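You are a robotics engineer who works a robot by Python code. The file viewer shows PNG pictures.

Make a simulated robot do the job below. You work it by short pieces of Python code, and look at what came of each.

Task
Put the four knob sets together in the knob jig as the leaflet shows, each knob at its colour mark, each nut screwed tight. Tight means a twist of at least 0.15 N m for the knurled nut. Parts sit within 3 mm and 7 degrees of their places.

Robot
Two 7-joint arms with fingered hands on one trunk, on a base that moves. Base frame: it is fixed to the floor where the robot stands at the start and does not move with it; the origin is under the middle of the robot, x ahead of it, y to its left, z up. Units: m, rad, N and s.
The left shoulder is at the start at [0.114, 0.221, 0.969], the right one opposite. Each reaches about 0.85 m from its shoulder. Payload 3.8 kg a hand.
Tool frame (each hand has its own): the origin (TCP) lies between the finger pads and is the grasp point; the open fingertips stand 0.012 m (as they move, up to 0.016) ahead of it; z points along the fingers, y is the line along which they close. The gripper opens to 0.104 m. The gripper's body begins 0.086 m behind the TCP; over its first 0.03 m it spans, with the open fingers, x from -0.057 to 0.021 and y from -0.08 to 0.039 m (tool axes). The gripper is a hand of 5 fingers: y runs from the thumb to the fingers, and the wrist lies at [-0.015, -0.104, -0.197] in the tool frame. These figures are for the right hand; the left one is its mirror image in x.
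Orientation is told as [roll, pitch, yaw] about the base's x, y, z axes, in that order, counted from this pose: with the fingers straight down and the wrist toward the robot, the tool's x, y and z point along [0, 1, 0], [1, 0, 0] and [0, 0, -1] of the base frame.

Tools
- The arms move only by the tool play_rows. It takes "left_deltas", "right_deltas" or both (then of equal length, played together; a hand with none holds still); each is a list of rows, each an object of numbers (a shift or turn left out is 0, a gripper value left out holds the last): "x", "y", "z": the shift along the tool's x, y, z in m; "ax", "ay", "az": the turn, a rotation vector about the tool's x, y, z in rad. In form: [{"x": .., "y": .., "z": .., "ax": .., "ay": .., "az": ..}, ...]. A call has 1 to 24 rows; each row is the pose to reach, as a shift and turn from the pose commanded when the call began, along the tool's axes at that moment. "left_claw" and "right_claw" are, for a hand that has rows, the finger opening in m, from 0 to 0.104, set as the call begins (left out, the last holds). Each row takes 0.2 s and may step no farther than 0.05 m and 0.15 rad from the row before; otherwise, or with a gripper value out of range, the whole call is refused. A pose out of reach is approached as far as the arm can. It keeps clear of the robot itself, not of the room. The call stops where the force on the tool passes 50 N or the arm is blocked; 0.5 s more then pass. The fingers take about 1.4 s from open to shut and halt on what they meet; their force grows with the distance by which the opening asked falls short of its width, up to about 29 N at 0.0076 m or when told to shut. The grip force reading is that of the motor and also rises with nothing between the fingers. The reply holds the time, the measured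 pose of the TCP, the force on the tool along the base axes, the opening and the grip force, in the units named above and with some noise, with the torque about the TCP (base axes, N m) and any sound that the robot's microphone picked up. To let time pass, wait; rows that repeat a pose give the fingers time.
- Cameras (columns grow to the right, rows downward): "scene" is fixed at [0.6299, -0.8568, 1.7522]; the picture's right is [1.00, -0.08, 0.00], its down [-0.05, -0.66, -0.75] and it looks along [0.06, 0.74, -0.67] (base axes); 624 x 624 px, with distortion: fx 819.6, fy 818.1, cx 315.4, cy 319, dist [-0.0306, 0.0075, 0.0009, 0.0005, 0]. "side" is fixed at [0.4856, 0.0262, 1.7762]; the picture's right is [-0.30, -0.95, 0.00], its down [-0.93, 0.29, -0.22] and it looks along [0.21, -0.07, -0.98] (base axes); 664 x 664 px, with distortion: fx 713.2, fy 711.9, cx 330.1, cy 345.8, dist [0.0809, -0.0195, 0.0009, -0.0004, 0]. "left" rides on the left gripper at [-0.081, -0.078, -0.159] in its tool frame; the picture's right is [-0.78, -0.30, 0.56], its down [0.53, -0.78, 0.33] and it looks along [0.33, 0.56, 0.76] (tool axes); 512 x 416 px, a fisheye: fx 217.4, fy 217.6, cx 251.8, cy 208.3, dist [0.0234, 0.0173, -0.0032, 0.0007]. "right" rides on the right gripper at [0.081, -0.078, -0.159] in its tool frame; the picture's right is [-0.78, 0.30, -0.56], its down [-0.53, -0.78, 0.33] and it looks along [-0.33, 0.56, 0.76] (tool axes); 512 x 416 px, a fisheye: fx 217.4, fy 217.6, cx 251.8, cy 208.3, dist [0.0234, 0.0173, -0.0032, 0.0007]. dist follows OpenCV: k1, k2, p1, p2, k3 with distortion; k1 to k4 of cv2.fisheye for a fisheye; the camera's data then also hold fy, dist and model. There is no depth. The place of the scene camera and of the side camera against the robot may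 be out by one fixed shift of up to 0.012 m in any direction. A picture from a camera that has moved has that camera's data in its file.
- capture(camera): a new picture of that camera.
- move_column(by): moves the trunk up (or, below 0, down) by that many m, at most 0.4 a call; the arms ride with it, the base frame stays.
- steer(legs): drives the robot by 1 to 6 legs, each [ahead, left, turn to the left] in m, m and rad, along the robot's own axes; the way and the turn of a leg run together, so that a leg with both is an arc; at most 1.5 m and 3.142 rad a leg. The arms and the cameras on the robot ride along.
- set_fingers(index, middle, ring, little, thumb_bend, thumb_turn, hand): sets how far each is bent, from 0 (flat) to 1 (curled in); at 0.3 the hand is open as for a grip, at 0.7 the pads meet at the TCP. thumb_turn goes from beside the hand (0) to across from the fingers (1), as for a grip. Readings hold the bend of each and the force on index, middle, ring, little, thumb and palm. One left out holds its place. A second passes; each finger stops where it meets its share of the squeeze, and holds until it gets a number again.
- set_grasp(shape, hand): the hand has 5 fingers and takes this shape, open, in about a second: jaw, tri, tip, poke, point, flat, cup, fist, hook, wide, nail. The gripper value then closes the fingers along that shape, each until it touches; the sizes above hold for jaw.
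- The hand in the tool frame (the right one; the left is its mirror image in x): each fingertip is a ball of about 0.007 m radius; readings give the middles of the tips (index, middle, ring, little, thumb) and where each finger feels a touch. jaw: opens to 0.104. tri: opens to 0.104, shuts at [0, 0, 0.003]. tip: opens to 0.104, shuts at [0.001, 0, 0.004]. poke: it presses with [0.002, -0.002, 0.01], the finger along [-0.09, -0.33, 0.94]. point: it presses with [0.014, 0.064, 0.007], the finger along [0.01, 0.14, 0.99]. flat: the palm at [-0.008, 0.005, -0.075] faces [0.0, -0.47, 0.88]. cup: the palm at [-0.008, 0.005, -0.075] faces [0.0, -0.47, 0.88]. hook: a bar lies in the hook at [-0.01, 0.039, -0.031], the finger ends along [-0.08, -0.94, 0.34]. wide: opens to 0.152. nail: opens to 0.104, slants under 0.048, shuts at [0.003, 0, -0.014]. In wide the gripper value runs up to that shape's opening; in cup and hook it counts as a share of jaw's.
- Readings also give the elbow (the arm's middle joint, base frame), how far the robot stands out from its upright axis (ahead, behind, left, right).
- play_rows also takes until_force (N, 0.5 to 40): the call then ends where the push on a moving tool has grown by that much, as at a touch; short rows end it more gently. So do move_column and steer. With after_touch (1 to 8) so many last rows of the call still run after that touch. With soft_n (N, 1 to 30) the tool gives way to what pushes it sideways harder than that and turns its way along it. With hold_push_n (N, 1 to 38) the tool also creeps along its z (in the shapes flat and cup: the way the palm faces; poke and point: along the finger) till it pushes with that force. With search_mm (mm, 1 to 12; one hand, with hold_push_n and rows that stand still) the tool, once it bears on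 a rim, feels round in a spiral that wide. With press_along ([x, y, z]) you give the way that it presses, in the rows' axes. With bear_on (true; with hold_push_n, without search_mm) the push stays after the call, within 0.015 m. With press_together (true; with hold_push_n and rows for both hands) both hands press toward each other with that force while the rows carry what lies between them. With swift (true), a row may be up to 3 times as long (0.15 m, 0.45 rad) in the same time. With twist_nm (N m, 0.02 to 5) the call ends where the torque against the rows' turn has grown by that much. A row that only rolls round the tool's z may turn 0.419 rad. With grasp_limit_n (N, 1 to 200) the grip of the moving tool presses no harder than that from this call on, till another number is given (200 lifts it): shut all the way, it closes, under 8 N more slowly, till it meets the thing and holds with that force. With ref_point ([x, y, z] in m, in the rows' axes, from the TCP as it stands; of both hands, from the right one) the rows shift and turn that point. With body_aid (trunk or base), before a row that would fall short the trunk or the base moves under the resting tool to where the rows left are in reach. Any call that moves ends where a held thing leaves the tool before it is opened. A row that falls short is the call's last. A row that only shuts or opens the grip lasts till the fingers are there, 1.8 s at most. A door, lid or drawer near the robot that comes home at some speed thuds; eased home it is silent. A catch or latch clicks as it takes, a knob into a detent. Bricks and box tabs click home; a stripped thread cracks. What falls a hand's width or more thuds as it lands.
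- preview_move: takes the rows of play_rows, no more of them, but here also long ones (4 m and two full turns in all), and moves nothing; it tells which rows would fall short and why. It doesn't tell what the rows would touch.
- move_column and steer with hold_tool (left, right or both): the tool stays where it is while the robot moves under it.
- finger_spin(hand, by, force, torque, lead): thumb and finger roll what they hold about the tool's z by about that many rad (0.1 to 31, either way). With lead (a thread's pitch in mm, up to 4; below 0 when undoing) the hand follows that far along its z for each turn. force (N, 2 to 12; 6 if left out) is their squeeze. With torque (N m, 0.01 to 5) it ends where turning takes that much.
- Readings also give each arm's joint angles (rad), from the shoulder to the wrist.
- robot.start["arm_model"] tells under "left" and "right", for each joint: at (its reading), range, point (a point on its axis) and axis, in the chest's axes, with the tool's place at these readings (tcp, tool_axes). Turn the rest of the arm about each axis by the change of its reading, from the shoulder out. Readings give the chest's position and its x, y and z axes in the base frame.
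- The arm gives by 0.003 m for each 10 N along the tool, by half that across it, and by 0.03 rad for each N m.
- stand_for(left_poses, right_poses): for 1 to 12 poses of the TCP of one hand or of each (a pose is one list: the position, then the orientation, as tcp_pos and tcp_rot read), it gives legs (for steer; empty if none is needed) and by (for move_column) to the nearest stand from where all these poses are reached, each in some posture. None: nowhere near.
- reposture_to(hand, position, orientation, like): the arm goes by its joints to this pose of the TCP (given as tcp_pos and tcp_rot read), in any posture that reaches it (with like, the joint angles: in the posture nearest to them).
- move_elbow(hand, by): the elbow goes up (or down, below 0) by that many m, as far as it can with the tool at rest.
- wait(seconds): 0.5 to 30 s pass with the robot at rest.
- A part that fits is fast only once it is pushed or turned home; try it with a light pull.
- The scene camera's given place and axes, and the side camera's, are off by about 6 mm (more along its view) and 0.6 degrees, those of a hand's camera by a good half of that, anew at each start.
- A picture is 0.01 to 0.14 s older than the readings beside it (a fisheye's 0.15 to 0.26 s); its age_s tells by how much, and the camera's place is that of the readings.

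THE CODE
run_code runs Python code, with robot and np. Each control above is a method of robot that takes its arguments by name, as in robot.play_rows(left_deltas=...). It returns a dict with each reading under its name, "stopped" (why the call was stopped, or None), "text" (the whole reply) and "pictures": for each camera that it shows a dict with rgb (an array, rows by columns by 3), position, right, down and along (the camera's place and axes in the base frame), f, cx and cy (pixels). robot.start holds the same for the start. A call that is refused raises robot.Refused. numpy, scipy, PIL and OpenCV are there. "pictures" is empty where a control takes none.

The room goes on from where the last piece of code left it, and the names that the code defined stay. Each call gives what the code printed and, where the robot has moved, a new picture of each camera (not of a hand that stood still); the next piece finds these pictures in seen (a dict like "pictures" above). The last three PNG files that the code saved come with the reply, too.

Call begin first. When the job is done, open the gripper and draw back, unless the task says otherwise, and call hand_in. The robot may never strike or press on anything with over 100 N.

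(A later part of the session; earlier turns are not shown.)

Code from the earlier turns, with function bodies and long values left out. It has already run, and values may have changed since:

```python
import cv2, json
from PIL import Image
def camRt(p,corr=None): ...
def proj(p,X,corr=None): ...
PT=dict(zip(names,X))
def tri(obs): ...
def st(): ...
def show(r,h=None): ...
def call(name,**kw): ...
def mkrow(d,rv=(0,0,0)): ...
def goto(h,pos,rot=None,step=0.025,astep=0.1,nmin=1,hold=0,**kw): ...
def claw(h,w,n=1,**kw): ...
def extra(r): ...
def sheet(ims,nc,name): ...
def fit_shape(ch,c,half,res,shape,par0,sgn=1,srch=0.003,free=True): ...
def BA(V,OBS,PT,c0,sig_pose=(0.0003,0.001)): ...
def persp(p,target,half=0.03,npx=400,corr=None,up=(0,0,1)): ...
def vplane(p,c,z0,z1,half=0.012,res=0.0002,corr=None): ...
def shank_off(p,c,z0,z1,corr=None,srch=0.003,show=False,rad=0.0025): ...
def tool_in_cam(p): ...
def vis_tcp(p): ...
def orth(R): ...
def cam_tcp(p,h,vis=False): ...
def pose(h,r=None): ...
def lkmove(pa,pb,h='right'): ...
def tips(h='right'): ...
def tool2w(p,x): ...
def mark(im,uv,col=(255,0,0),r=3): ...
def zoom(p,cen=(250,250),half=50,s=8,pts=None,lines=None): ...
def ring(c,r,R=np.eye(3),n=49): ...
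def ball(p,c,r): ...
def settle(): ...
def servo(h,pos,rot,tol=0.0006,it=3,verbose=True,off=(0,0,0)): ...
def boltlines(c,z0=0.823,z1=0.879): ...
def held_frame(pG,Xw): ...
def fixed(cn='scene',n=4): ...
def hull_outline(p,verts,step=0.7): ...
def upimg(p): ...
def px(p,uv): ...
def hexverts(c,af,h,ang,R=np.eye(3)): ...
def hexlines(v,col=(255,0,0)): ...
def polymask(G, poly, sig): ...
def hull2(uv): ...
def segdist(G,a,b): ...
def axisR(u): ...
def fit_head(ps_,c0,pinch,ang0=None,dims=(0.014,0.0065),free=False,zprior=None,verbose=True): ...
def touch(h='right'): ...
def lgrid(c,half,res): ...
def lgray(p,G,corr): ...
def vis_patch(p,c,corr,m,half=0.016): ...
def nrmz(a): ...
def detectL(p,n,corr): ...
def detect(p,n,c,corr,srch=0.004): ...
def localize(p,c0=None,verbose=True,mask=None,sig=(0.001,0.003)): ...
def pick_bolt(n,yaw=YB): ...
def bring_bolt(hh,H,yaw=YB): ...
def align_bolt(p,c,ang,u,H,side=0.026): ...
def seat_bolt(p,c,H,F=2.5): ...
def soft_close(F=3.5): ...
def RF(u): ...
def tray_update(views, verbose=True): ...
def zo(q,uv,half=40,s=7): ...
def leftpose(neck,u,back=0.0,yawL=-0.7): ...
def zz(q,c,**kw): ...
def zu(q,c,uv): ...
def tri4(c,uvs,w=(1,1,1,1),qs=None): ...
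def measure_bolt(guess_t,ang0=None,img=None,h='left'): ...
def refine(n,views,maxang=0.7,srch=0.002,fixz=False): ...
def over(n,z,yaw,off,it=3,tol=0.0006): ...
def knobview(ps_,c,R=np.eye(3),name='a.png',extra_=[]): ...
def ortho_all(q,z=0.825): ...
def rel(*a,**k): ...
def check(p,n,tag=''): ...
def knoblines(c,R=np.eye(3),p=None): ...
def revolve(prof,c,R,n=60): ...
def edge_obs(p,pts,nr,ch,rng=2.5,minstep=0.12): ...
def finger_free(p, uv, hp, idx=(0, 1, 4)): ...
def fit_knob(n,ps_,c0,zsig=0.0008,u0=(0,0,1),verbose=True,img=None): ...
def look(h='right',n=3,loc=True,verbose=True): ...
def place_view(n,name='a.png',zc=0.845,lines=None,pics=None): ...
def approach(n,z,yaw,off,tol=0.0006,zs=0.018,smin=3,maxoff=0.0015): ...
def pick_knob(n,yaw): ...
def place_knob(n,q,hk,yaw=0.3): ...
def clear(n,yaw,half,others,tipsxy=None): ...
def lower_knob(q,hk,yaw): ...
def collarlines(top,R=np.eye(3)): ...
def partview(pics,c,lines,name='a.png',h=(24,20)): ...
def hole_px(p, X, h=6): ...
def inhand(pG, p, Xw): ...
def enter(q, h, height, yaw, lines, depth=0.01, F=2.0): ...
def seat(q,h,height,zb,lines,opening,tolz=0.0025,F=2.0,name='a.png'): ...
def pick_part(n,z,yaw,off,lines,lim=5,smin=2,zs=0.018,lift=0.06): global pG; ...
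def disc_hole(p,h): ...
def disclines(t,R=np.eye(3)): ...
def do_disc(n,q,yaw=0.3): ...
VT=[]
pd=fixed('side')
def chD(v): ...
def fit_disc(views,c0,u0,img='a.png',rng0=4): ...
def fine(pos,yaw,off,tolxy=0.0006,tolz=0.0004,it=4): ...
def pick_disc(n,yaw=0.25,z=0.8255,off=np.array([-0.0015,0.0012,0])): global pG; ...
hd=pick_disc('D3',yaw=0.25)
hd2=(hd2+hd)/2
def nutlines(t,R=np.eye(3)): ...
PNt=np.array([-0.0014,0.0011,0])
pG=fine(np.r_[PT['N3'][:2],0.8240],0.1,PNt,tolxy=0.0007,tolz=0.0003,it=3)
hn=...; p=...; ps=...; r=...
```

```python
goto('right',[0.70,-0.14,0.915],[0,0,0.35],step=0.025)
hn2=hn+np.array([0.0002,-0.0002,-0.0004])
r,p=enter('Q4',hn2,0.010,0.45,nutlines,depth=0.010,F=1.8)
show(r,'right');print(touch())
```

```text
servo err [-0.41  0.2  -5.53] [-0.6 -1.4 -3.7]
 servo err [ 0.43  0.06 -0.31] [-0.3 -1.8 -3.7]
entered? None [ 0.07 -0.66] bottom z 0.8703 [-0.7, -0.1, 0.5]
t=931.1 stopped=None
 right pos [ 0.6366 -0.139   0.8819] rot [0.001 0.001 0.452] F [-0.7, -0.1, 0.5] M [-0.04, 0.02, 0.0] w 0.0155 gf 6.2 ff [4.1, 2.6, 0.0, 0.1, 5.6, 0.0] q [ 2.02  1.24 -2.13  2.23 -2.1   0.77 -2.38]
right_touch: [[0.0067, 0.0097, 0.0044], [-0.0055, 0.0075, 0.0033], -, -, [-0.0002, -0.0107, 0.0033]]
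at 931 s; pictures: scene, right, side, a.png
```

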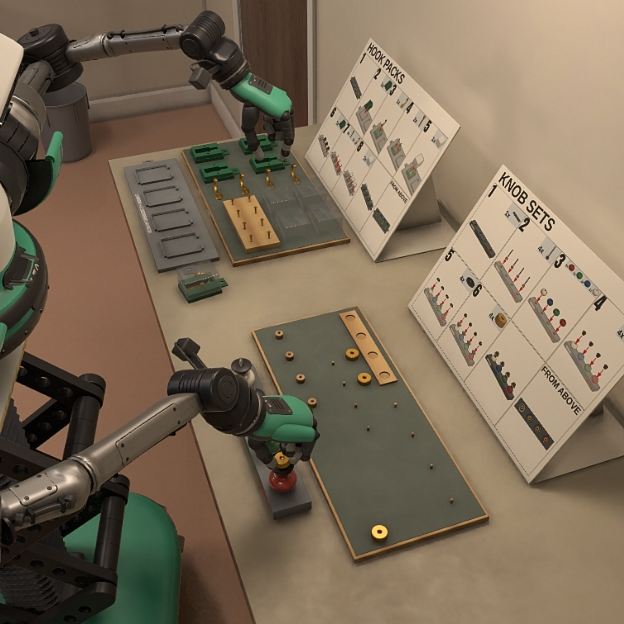

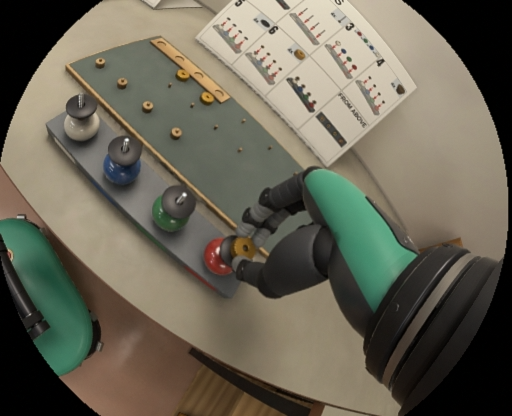

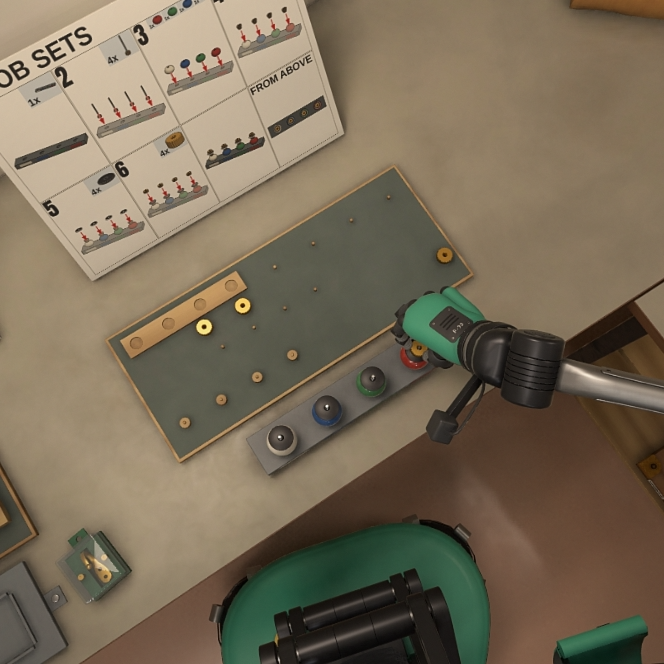

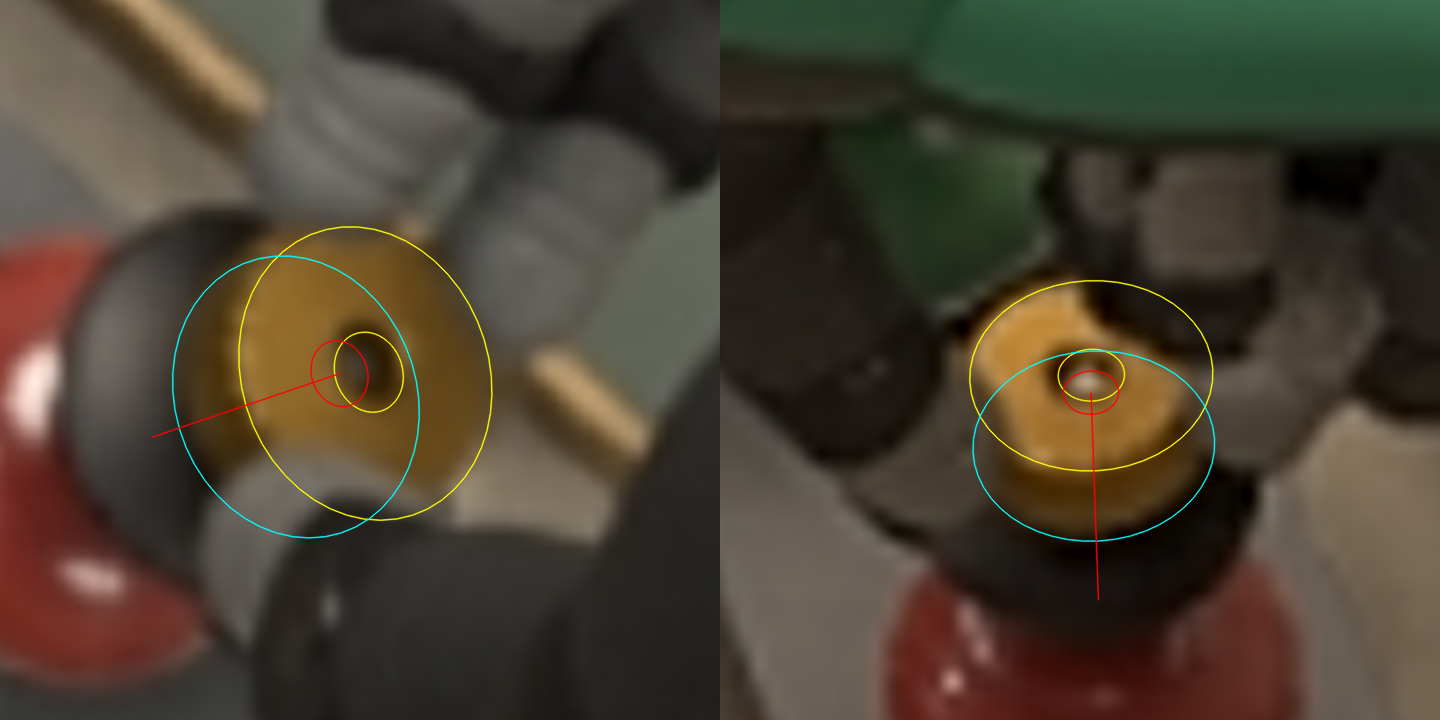

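```python
r=rel('right',[0,0.0004,-0.009],n=18,until_force=1.8)
p=look(verbose=False);t=tool2w(p,hn2);print(r['stopped'],np.round((t[:2]-PT['Q4'][:2])*1e3,2),'bottom z %.4f'%(t[2]-0.01),r['right_force'],touch())
partview([p,fixed('scene')],t,nutlines(t)+boltlines(PT['Q4'],z0=0.847,z1=0.877),h=(30,24))
```

```text
stopped in row 8 (right hand): the force on the tool changed by as much as was asked; the commanded pose now lies on the row's line, as far along as the tool got [ 0.22 -0.51] bottom z 0.8672 [-0.2, 0.7, 1.6] right_touch: [[0.005, 0.0096, 0.0043], [-0.0048, 0.0084, 0.0032], -, -, [0.0003, -0.0117, 0.0031]]
at 933 s; pictures: scene, side, a.png
```

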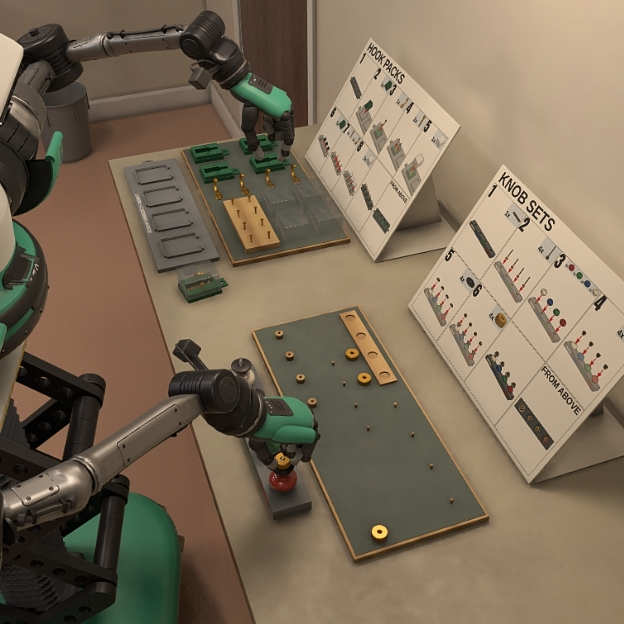

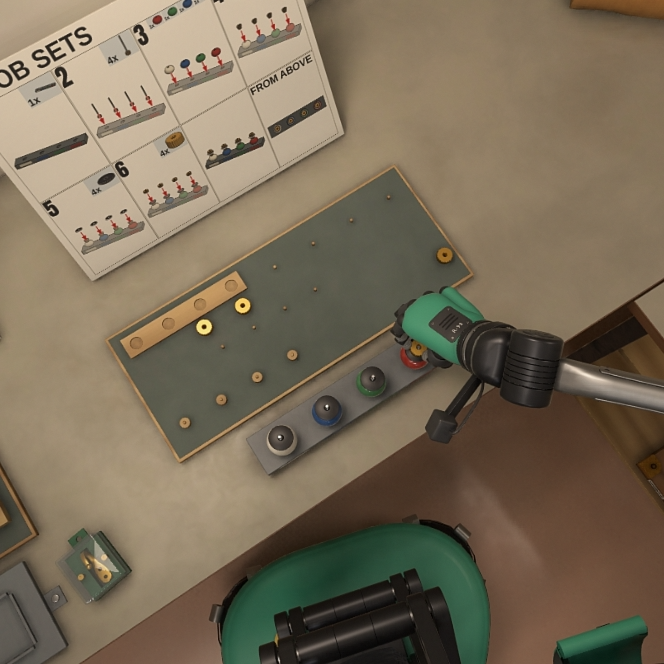

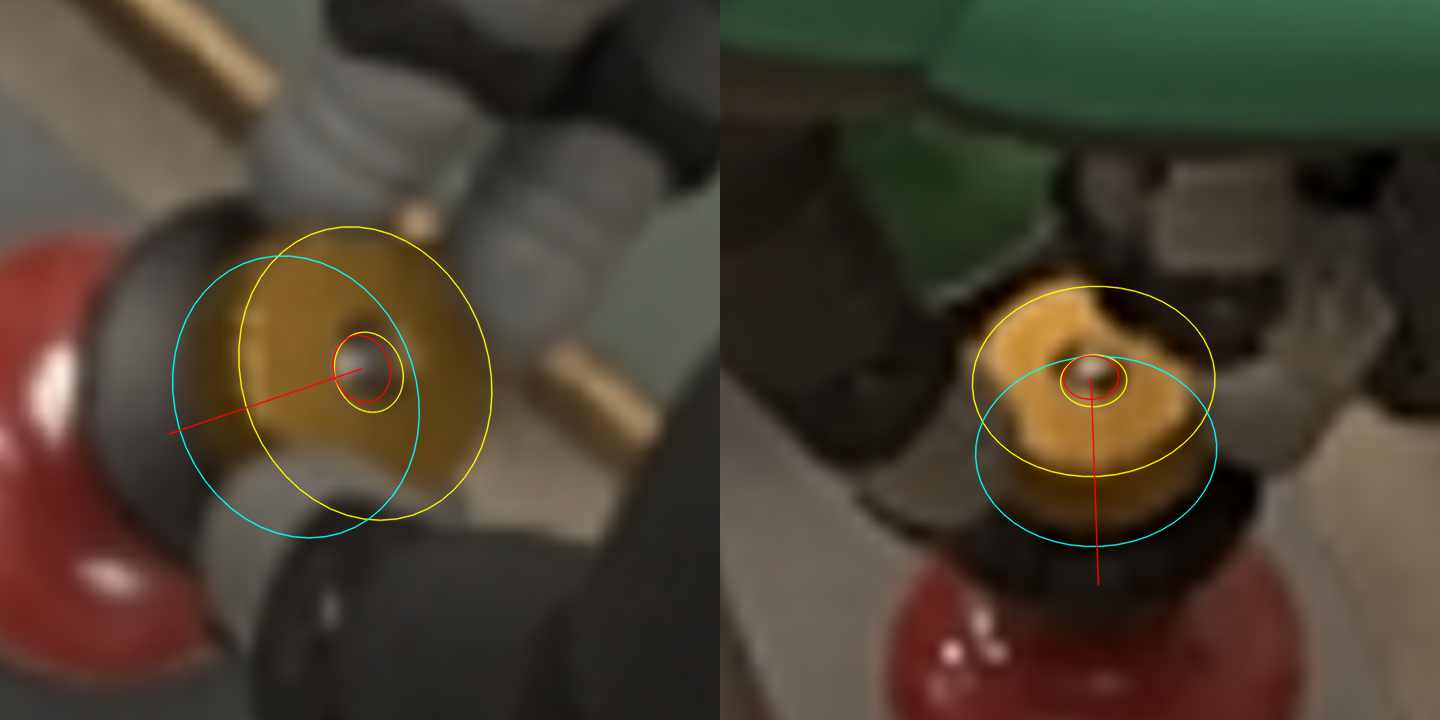

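```python
rows=[mkrow([0,0,0],[0,0,0.1*(i+1)]) for i in range(12)]
r=call('play_rows',right_deltas=rows,hold_push_n=2,twist_nm=0.12,ref_point=[-0.0004,-0.0003,0.0])
show(r,'right');print(extra(r),touch())
settle();p=look();t=tool2w(p,hn2);print(np.round((t[:2]-PT['Q4'][:2])*1e3,2),'bottom z %.4f'%(t[2]-0.01),st()['right_force'])
partview([p,fixed('scene')],t,nutlines(t)+boltlines(PT['Q4'],z0=0.847,z1=0.877),h=(30,24))
```

```text
t=936.1 stopped=None
 right pos [ 0.6373 -0.1386  0.8785] rot [ 0.     0.001 -0.751] F [-0.1, -0.5, 1.5] M [0.04, 0.03, 0.01] w 0.0155 gf 6.8 ff [3.8, 2.6, 0.0, 0.0, 6.2, 0.1] q [ 1.84  0.86 -1.93  2.18 -2.21  1.63 -1.02]
["right joints allow a turn about the tool's z of: [4.538, -1.396]"] right_touch: [[0.006, 0.0081, 0.0044], [-0.0049, 0.0078, 0.0042], -, -, [0.0003, -0.011, 0.003]]
loc (5, 0) e [-0.41 -0.9  -0.22 -0.28  1.03 -0.95] med px 0.18 bad ['N4', 'P4']
[0.72 0.29] bottom z 0.8675 [-0.5, 0.1, 1.1]
at 937 s; pictures: scene, right, side, a.png
```

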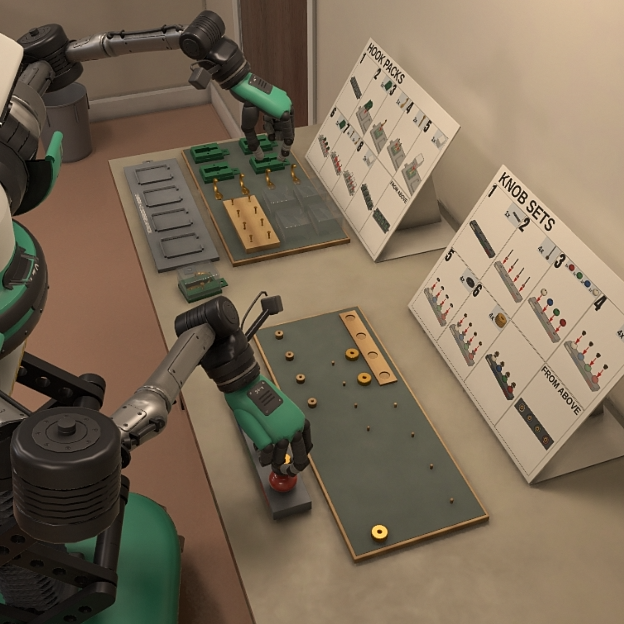

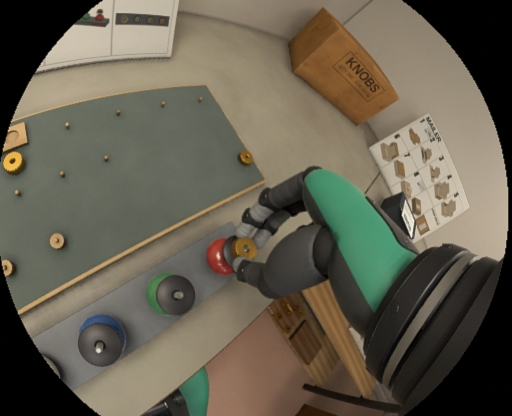

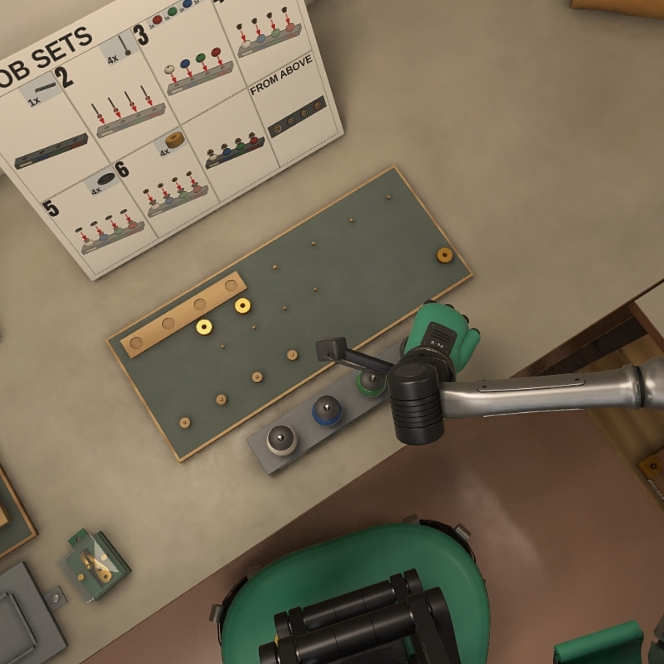

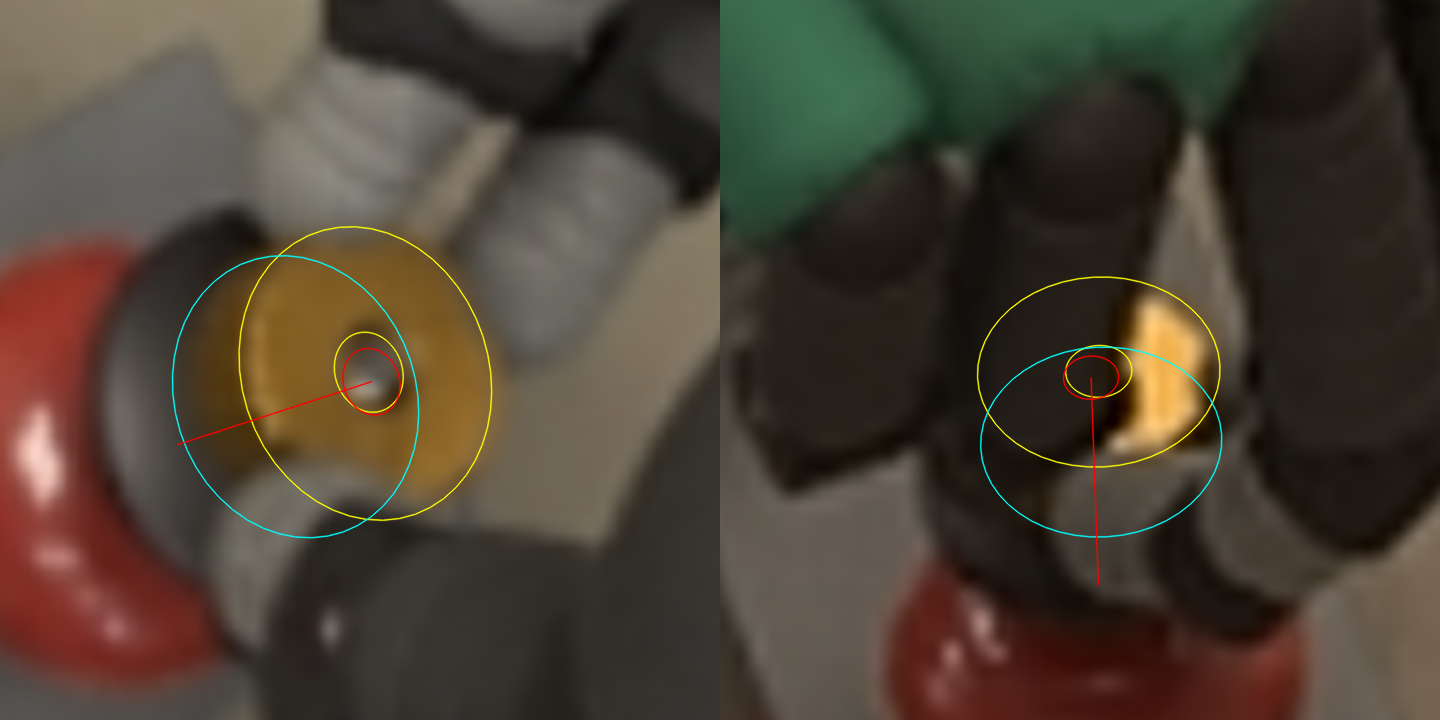

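```python
claw('right',0.032,n=3);rel('right',[0,0,0.012],n=4,until_force=4);rel('right',[0,0,0.03],n=3)
goto('right',np.r_[PT['Q4'][:2],0.92],[0,0,0.3],step=0.025,astep=0.12)
r=call('set_grasp',shape='tip',hand='right');claw('right',0.032,n=4);settle()
def nut_z(q,pics,z0=0.877,img=None,xy=None):
    # top face of a nut on bolt q: centre by each picture, then the crossing of the rays
    X0=np.r_[PT[q][:2],z0];o=[]
    for k in range(2):
        o=[]
        for p in pics:
            X_,par,s=detect(p,'N',X0,p['corr'],0.004 if k==0 else 0.002)
            if k==1: print('   ',p['cam'],np.round((X_-X0)[:2]*1e3,2),np.round(par,1),round(s,1))
            if s>2: o.append((p,proj(p,X_,p['corr']),p['corr']))
        if len(o)>1: X0=tri(o)
    print(q,'nut top',np.round((X0[:2]-PT[q][:2])*1e3,2),'z %.4f'%X0[2])
    if img: partview(pics,X0,nutlines(X0),name=img,h=(24,20))
    return X0
pa=look(verbose=False);ps=fixed('scene')
goto('right',np.r_[PT['Q4'][:2]+[0.085,-0.07],0.905],[0,0,0.1],step=0.025);settle();pb=look(verbose=False)
X=nut_z('Q4',[pa,pb,ps],img='a.png')
```

```text
right [-0.04  0.14] [10.7] 4.9
    right [ 0.25 -0.16] [10.6] 9.3
    scene [-0.19  0.12] [10.5] 7.4
Q4 nut top [-0.   -0.29] z 0.8775
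at 948 s; pictures: scene, right, side
```

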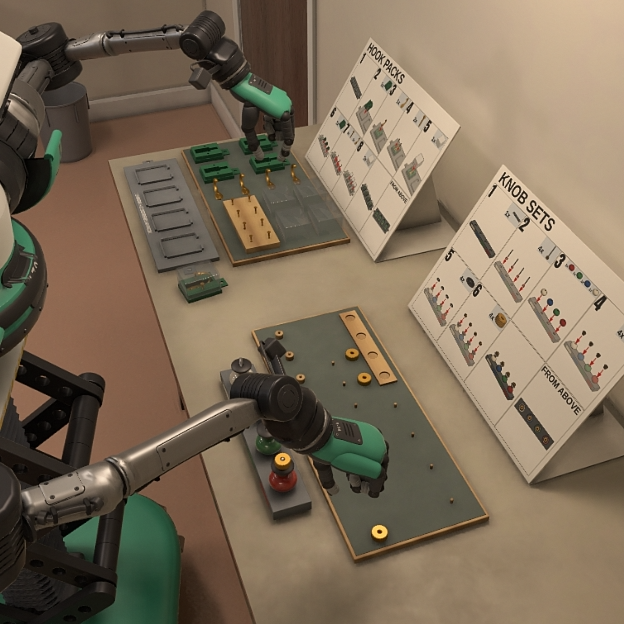

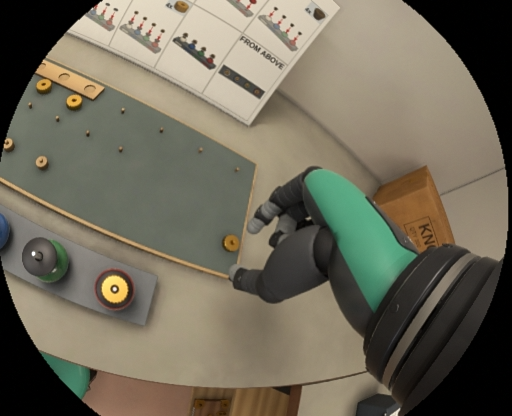

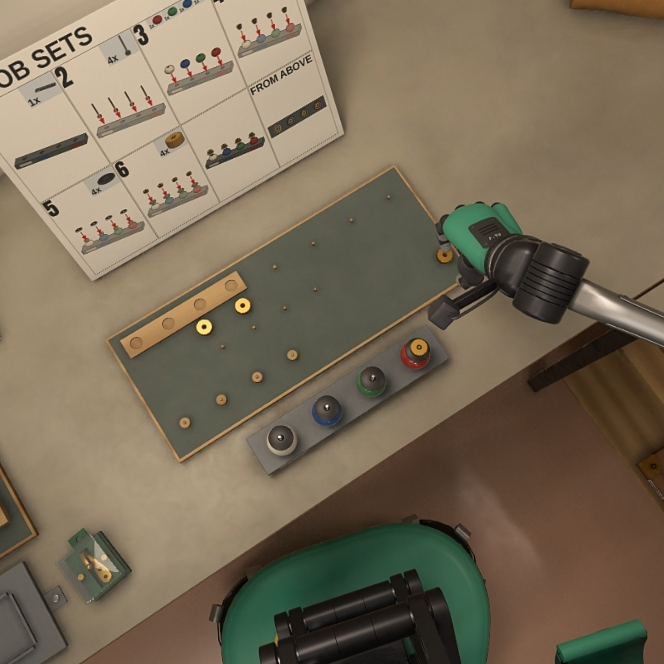

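```python
offP=np.array([-0.0008,0.0003,0.0033])
def to_nut(q,X,yaw=0.3,below=0.0037):
    goto('right',np.r_[X[:2],0.908],[0,0,yaw],step=0.025)
    tgt=X-[0,0,below]
    p=servo('right',tgt+[0,0,0.016],[0,0,yaw],off=offP,tol=0.001,it=1,verbose=False)
    r=rel('right',tgt+[0,0,0.0005]-tool2w(p,offP),n=6,until_force=3)
    if r['stopped']: print('ABORT',r['stopped']);return None
    settle();return fine(tgt,yaw,offP,tolxy=0.0005,tolz=0.0006,it=3)
p0=to_nut('Q4',X)
if p0 is not None:
    r=call('finger_spin',hand='right',by=6.28,force=5,torque=0.1,lead=1.0)
    show(r,'right');print(extra(r),tips())
    p=look(verbose=False);print('hand moved',np.round((p['vt'][0]-p0['vt'][0])*1e3,2))
    sheet([zoom(q,proj(q,X,q['corr']),24,12,lines=nutlines(X)) for q in (p0,p,fixed('scene'))],3,'a.png')
    for q in (p0,p): print(np.round((detect(q,'N',X,q['corr'],0.003)[0]-X)*1e3,2))
```

```text
fine [-0.59  1.1  -0.08]
  fine [ 0.02  0.   -0.38]
t=975.4 stopped=None
 right pos [ 0.6379 -0.1381  0.8782] rot [0.001 0.006 0.3  ] F [-0.5, -0.4, 0.1] M [0.02, 0.0, 0.0] w 0.0227 gf 0.2 ff [0.1, 0.0, 0.0, 0.0, 0.0, 0.0] q [ 1.82  1.23 -1.95  2.25 -2.24  0.9  -2.18]
['fingers rolled: 6.318', 'strokes: 9'] [[ 0.0054  0.0184  0.005 ]
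 [-0.0092 -0.0028 -0.0493]
 [-0.0254 -0.0067 -0.0555]
 [-0.0365 -0.0078 -0.0623]
 [-0.0047 -0.0202  0.0031]]
hand moved [ 0.27  0.01 -1.4 ]
[-0.27  0.93  0.  ]
[-1.18  1.5   0.  ]
at 975 s; pictures: scene, right, side, a.png
```

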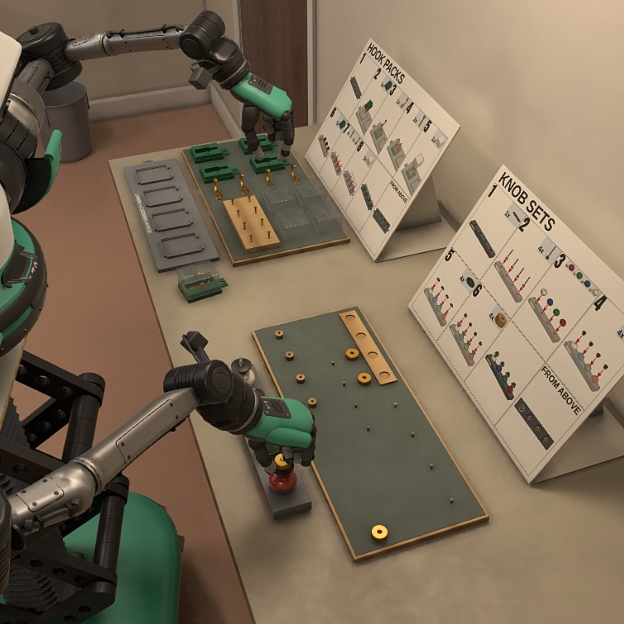

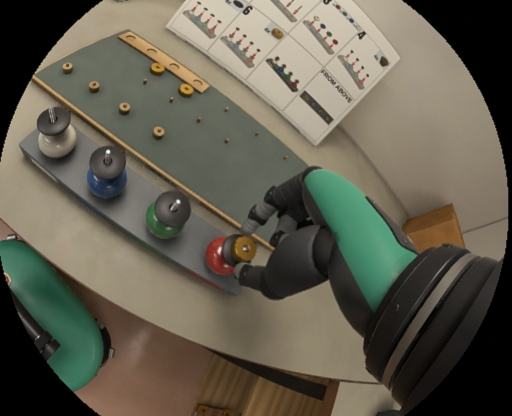

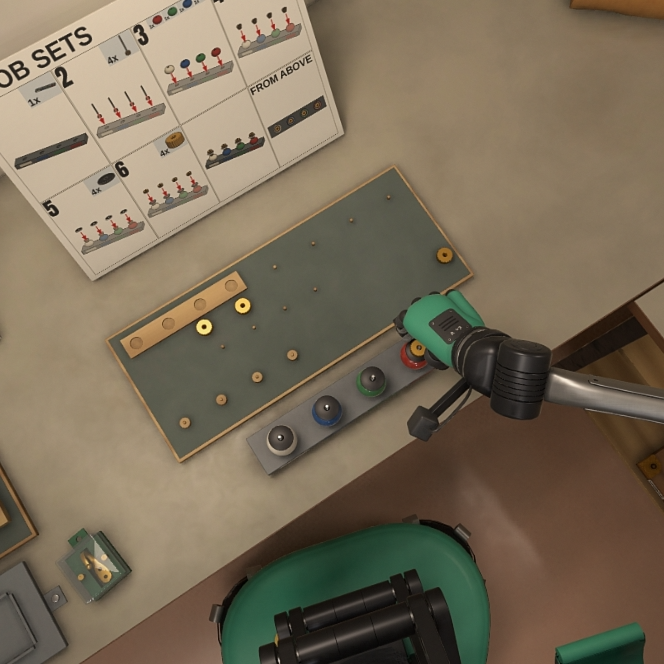

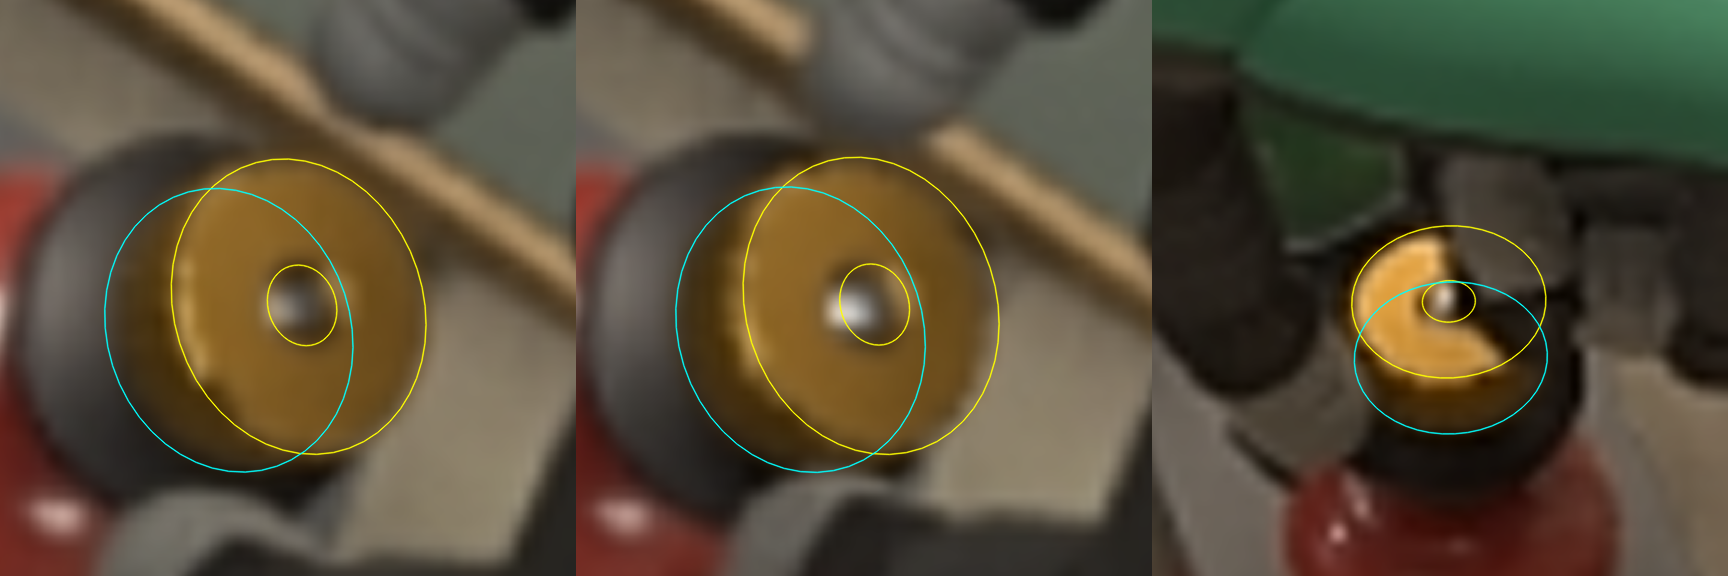

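```python
def jig_check(ref=None):
    q=fixed('side');out=[]
    for n in ['Q1','Q2']:
        uv=proj(q,np.r_[PT[n][:2],0.85],q['corr']);out.append(q['rgb'][int(uv[1])-45:int(uv[1])+45,int(uv[0])-45:int(uv[0])+45].astype(np.float32).mean(2))
    if ref is None: return out
    w=cv2.createHanningWindow((90,90),cv2.CV_32F)
    return [np.round(np.array(cv2.phaseCorrelate(a.copy(),b.copy(),w)[0])*1.3,2).tolist() for a,b in zip(ref,out)]
def nut_drop(p,X):
    # height of the nut's top if it stays on the axis through X
    z=X[2]
    for k in range(2):
        Y=np.r_[X[:2],z];X_,par,s=detect(p,'N',Y,p['corr'],0.003);R,t=camRt(p,p['corr']);d=(t-Y)[:2]/(t-Y)[2]
        z=z-((X_-Y)[:2]@d)/(d@d)
    return z,((X_-Y)[:2]@np.array([-d[1],d[0]]))/np.linalg.norm(d)
JR=jig_check();print('start',nut_drop(p0,X),nut_drop(p,X))
for k in range(3):
    r=call('finger_spin',hand='right',by=2.8,force=5,torque=0.06,lead=1.5)
    p=look(verbose=False);z,side=nut_drop(p,X);j=jig_check(JR)
    print(r['stopped'],extra(r),r['right_force'],r['right_moment'],'tcp z %.4f nut z %.4f side %.2f'%(p['vt'][0][2],z,side*1e3),'jig',j)
    if r['stopped'] or len(extra(r))>2 or np.abs(j).max()>1: break
sheet([zoom(q,proj(q,X,q['corr']),24,12,lines=nutlines(np.r_[X[:2],z])) for q in (p,fixed('scene'))],2,'a.png')
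```

```text
start (np.float64(0.8765282613747523), np.float64(-0.0007347787124509058)) (np.float64(0.8749039563165633), np.float64(-0.0007540900842467601))
it turns too hard, or the strokes slip, at about 0.00 N m ['heard: thud', 'fingers rolled: 2.705', 'strokes: 6', 'stopped: it turns too hard, or the strokes slip, at about 0.00 N m'] [-0.9, -0.3, 0.2] [0.0, 0.0, 0.03] tcp z 0.8810 nut z 0.8798 side -0.08 jig [[0.05, -0.09], [0.03, -0.02]]
at 1032 s; pictures: scene, right, side, a.png
```

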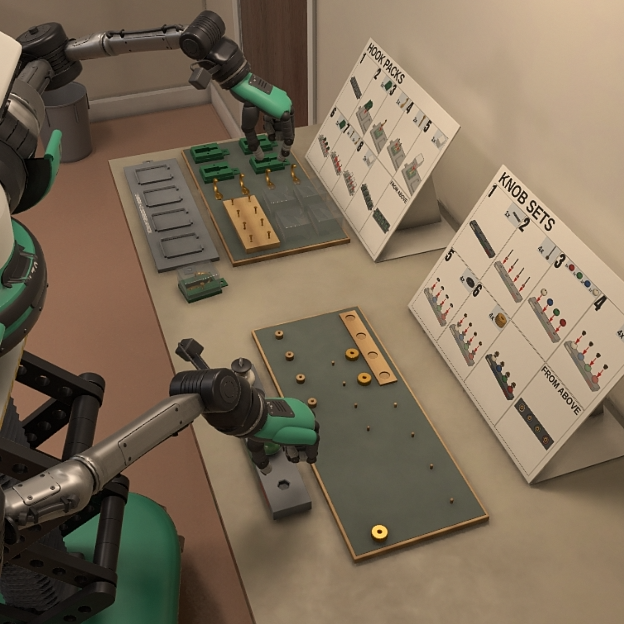

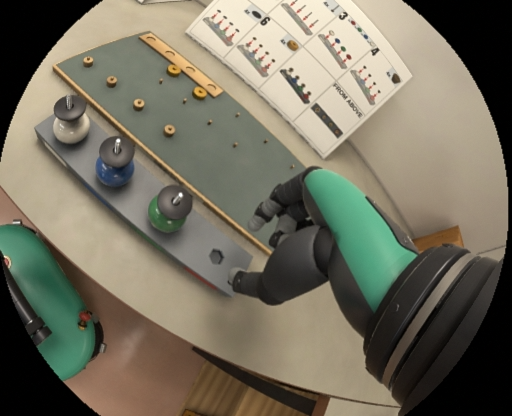

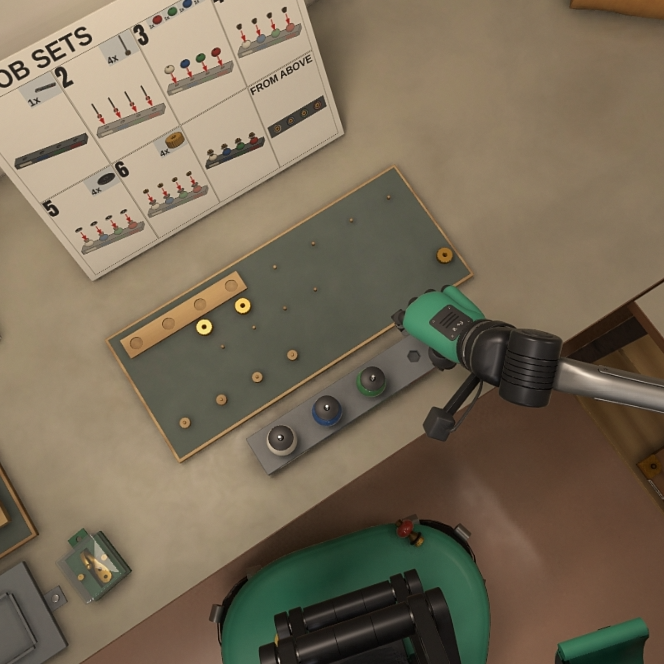

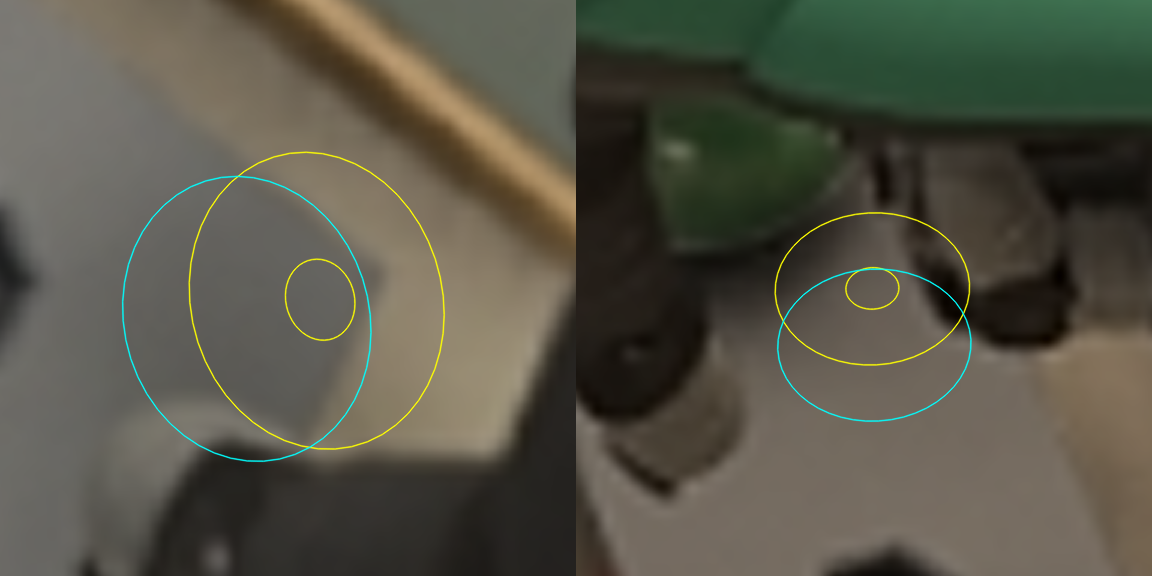

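```python
print(r['text'])
p=look(verbose=True);pd=fixed('side');ps=fixed('scene')
XF=tri([(p,np.array([86,320.]),p['corr']),(pd,np.array([410,531.]),pd['corr'])]);print(XF)
sheet([zoom(p,(86,320),25,14),zoom(pd,(410,531),25,14)],2,'a.png')
print({k:st()[k] for k in ['trunk travel left (down, up)','robot x, y, heading','stands out','chest position','chest axes']})
```

```text
time_s: 1031.8
left_tcp_pos: [0.6424, 0.3807, 1.0482]
left_tcp_rot: [-0.002, 0.002, -0.208]
left_force: [-0.4, 0.7, -0.5]
left_moment: [-0.01, -0.01, -0.01]
left_width: 0.0203
left_finger_force: 0.1
left_shape: tip
left_bend: [0.61, 0.93, 0.95, 0.96, 0.62, 1.0]
left_finger forces: [0.0, 0.0, 0.1, 0.0, 0.0, 0.0]
left_fingertips: [[-0.0004, 0.0181, 0.0043], [0.009, -0.0038, -0.0471], [0.0248, -0.0063, -0.0556], [0.0362, -0.0077, -0.0616], [0.0003, -0.0185, 0.0033]]
left_joint angles: [2.351, 1.573, -1.922, 2.11, 1.503, -1.216, 0.365]
left_elbow: [0.2591, 0.5571, 1.1622]
right_tcp_pos: [0.6399, -0.1407, 0.8796]
right_tcp_rot: [-0.001, 0.008, 0.43]
right_force: [-0.9, -0.3, 0.2]
right_moment: [0.0, 0.0, 0.03]
right_width: 0.0379
right_finger_force: 0.1
right_shape: tip
right_bend: [0.56, 0.93, 0.95, 0.96, 0.56, 1.0]
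right_finger forces: [0.0, 0.0, 0.0, 0.0, 0.0, 0.0]
right_fingertips: [[-0.0001, 0.0258, 0.004], [-0.009, -0.0041, -0.0476], [-0.0251, -0.0067, -0.0562], [-0.0359, -0.008, -0.0617], [0.0002, -0.0267, 0.0034]]
right_joint angles: [1.977, 1.229, -2.108, 2.217, -2.126, 0.78, -2.353]
right_elbow: [0.3491, -0.4408, 1.1714]
trunk travel left (down, up): [-0.23, 0.226]
robot x, y, heading: [0.1809, 0.0508, -0.005]
stands out: [0.509, 0.356, 0.578, 0.56]
chest position: [0.1916, 0.0454, 1.1576]
chest axes: [[0.9908, -0.003, -0.1352], [0.003, 1.0, 0.0], [0.1352, -0.0004, 0.9908]]
heard: thud
fingers rolled: 2.705
strokes: 6
stopped: it turns too hard, or the strokes slip, at about 0.00 N m
loc (0, 16) e [-0.73 -8.08 -0.26 -0.94 -6.28  4.68] med px 0.34 bad ['L71', 'L89', 'L99', 'L114', 'L124']
[ 0.3863 -0.1113  0.2808]
{'trunk travel left (down, up)': [-0.23, 0.226], 'robot x, y, heading': [0.1809, 0.0508, -0.005], 'stands out': [0.509, 0.356, 0.578, 0.56], 'chest position': [0.1916, 0.0454, 1.1576], 'chest axes': [[0.9908, -0.003, -0.1352], [0.003, 1.0, 0.0], [0.1352, -0.0004, 0.9908]]}
at 1032 s; pictures: a.png
```

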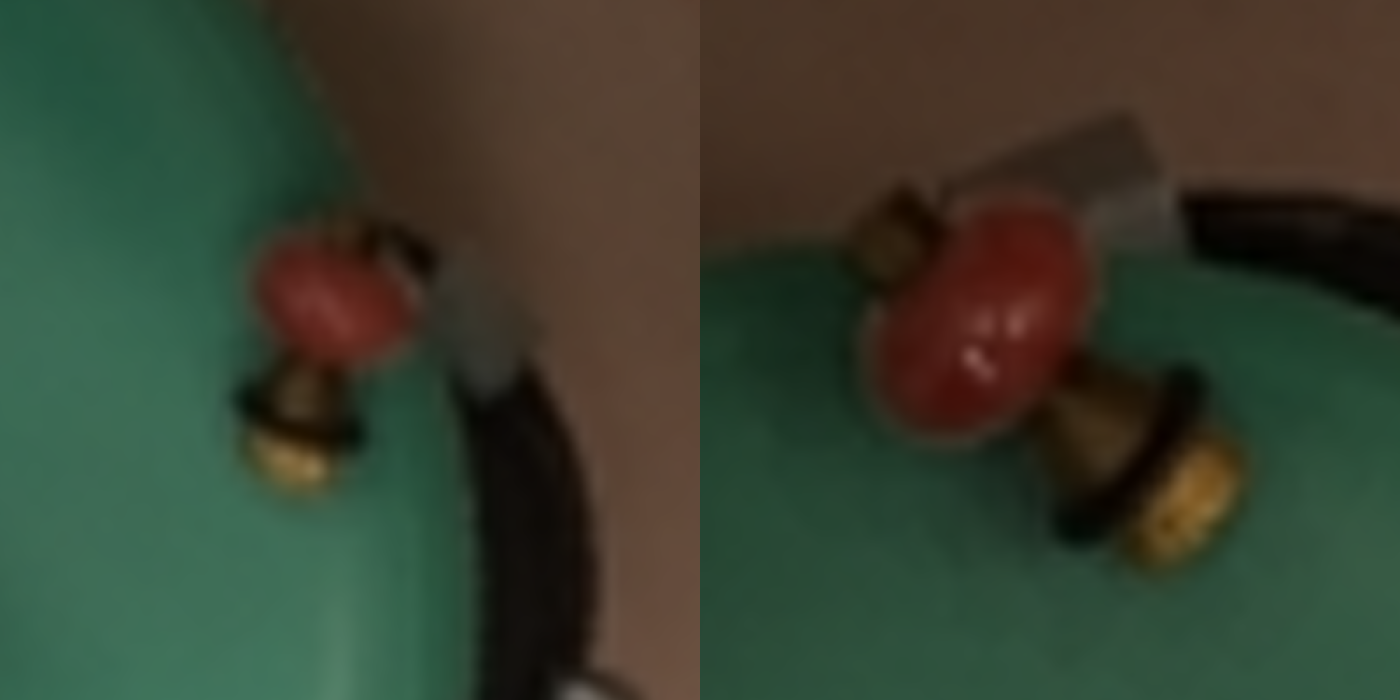

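```python
rel('right',[0,0,0.05],n=4);settle()
p=look(verbose=True);print(np.round(p['vt'][0],4),np.round(p['tcp'][0],4));ps=fixed('scene');pd=fixed('side')
for n in ['N1','N2','N4','P0']: check(pd,n,'side')
for n in ['N1','N2','P0']: check(p,n,'hand')
for q in (p,ps,pd):
    X_,par,s=detect(q,'H4',PT['H4'],q['corr'],0.003);print(q['cam'],np.round((X_-PT['H4'])*1e3,2),np.round(par,2),round(s,1))
im=p['rgb'].copy();im=cv2.resize(im,None,fx=2,fy=2,interpolation=cv2.INTER_CUBIC)
mark(im,proj(p,np.array([PT[n] for n in ['N1','N2','P0','P1','P2','P3','H4','D1','D2','D3','D4']]+[np.r_[PT[q][:2],0.877] for q in ['Q1','Q2','Q3']]),p['corr'])*2+.5)
Image.fromarray(im).save('a.png')
print(robot.start['arm_model']['right'])
```

```text
loc (5, 65) e [ 0.64  0.67 -0.39  0.61 -0.32 -1.38] med px 0.04 bad []
[ 0.6364 -0.142   0.928 ] [ 0.6365 -0.1412  0.9276]
  side N1 seen off [-0.13  0.08] [10.5] score 8.1
  side N2 seen off [ 0.01 -0.04] [10.4] score 8.2
  side N4 seen off [0.11 0.2 ] [10.6] score 5.3
  side P0 seen off [-0.17  0.08] [] score 6.3
  hand N1 seen off [-0.48 -0.5 ] [10.6] score 4.4
  hand N2 seen off [-0.17 -0.06] [10.9] score 5.0
  hand P0 seen off [-0.06  0.1 ] [] score 4.5
right [0.26 0.   0.  ] [16.15  7.93] 4.3
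scene [-0.07 -0.29  0.  ] [15.55  8.38] 4.7
side [0.12 0.17 0.  ] [16.18  7.86] 4.6
{'at': [1.98461, 0.91822, -0.70162, 1.88112, -1.82666, 2.00748, -2.39459], 'range': [[-1.15192, 2.96706], [-0.40143, 2.56563], [-2.56563, 2.56563], [0.03491, 2.51327], [-2.86234, 2.86234], [-2.00713, 2.00713], [-3.00197, 3.00197]], 'point': [[0.0395, -0.1521, 0.0001], [0.0395, -0.2211, 0.0001], [0.0882, -0.2907, 0.0216], [0.2067, -0.4415, 0.0983], [0.2222, -0.3957, 0.196], [0.2188, -0.2584, 0.3717], [0.2657, -0.2584, 0.3431]], 'axis': [[0.0, -1.0, 0.0], [0.4025, 0.0, -0.9154], [0.5558, -0.7946, 0.2444], [-0.8153, -0.4637, 0.3467], [-0.0153, 0.6158, 0.7877], [-0.3536, 0.7336, -0.5804], [0.854, 0.0, -0.5203]], 'slides': [False, False, False, False, False, False, False], 'tcp': [0.3886, -0.2434, 0.2269], 'tool_axes': [[-0.0001, 1.0, -0.0001], [0.9295, 0.0001, 0.3689], [0.3689, -0.0001, -0.9295]]}
at 1034 s; pictures: scene, right, side, a.png
```

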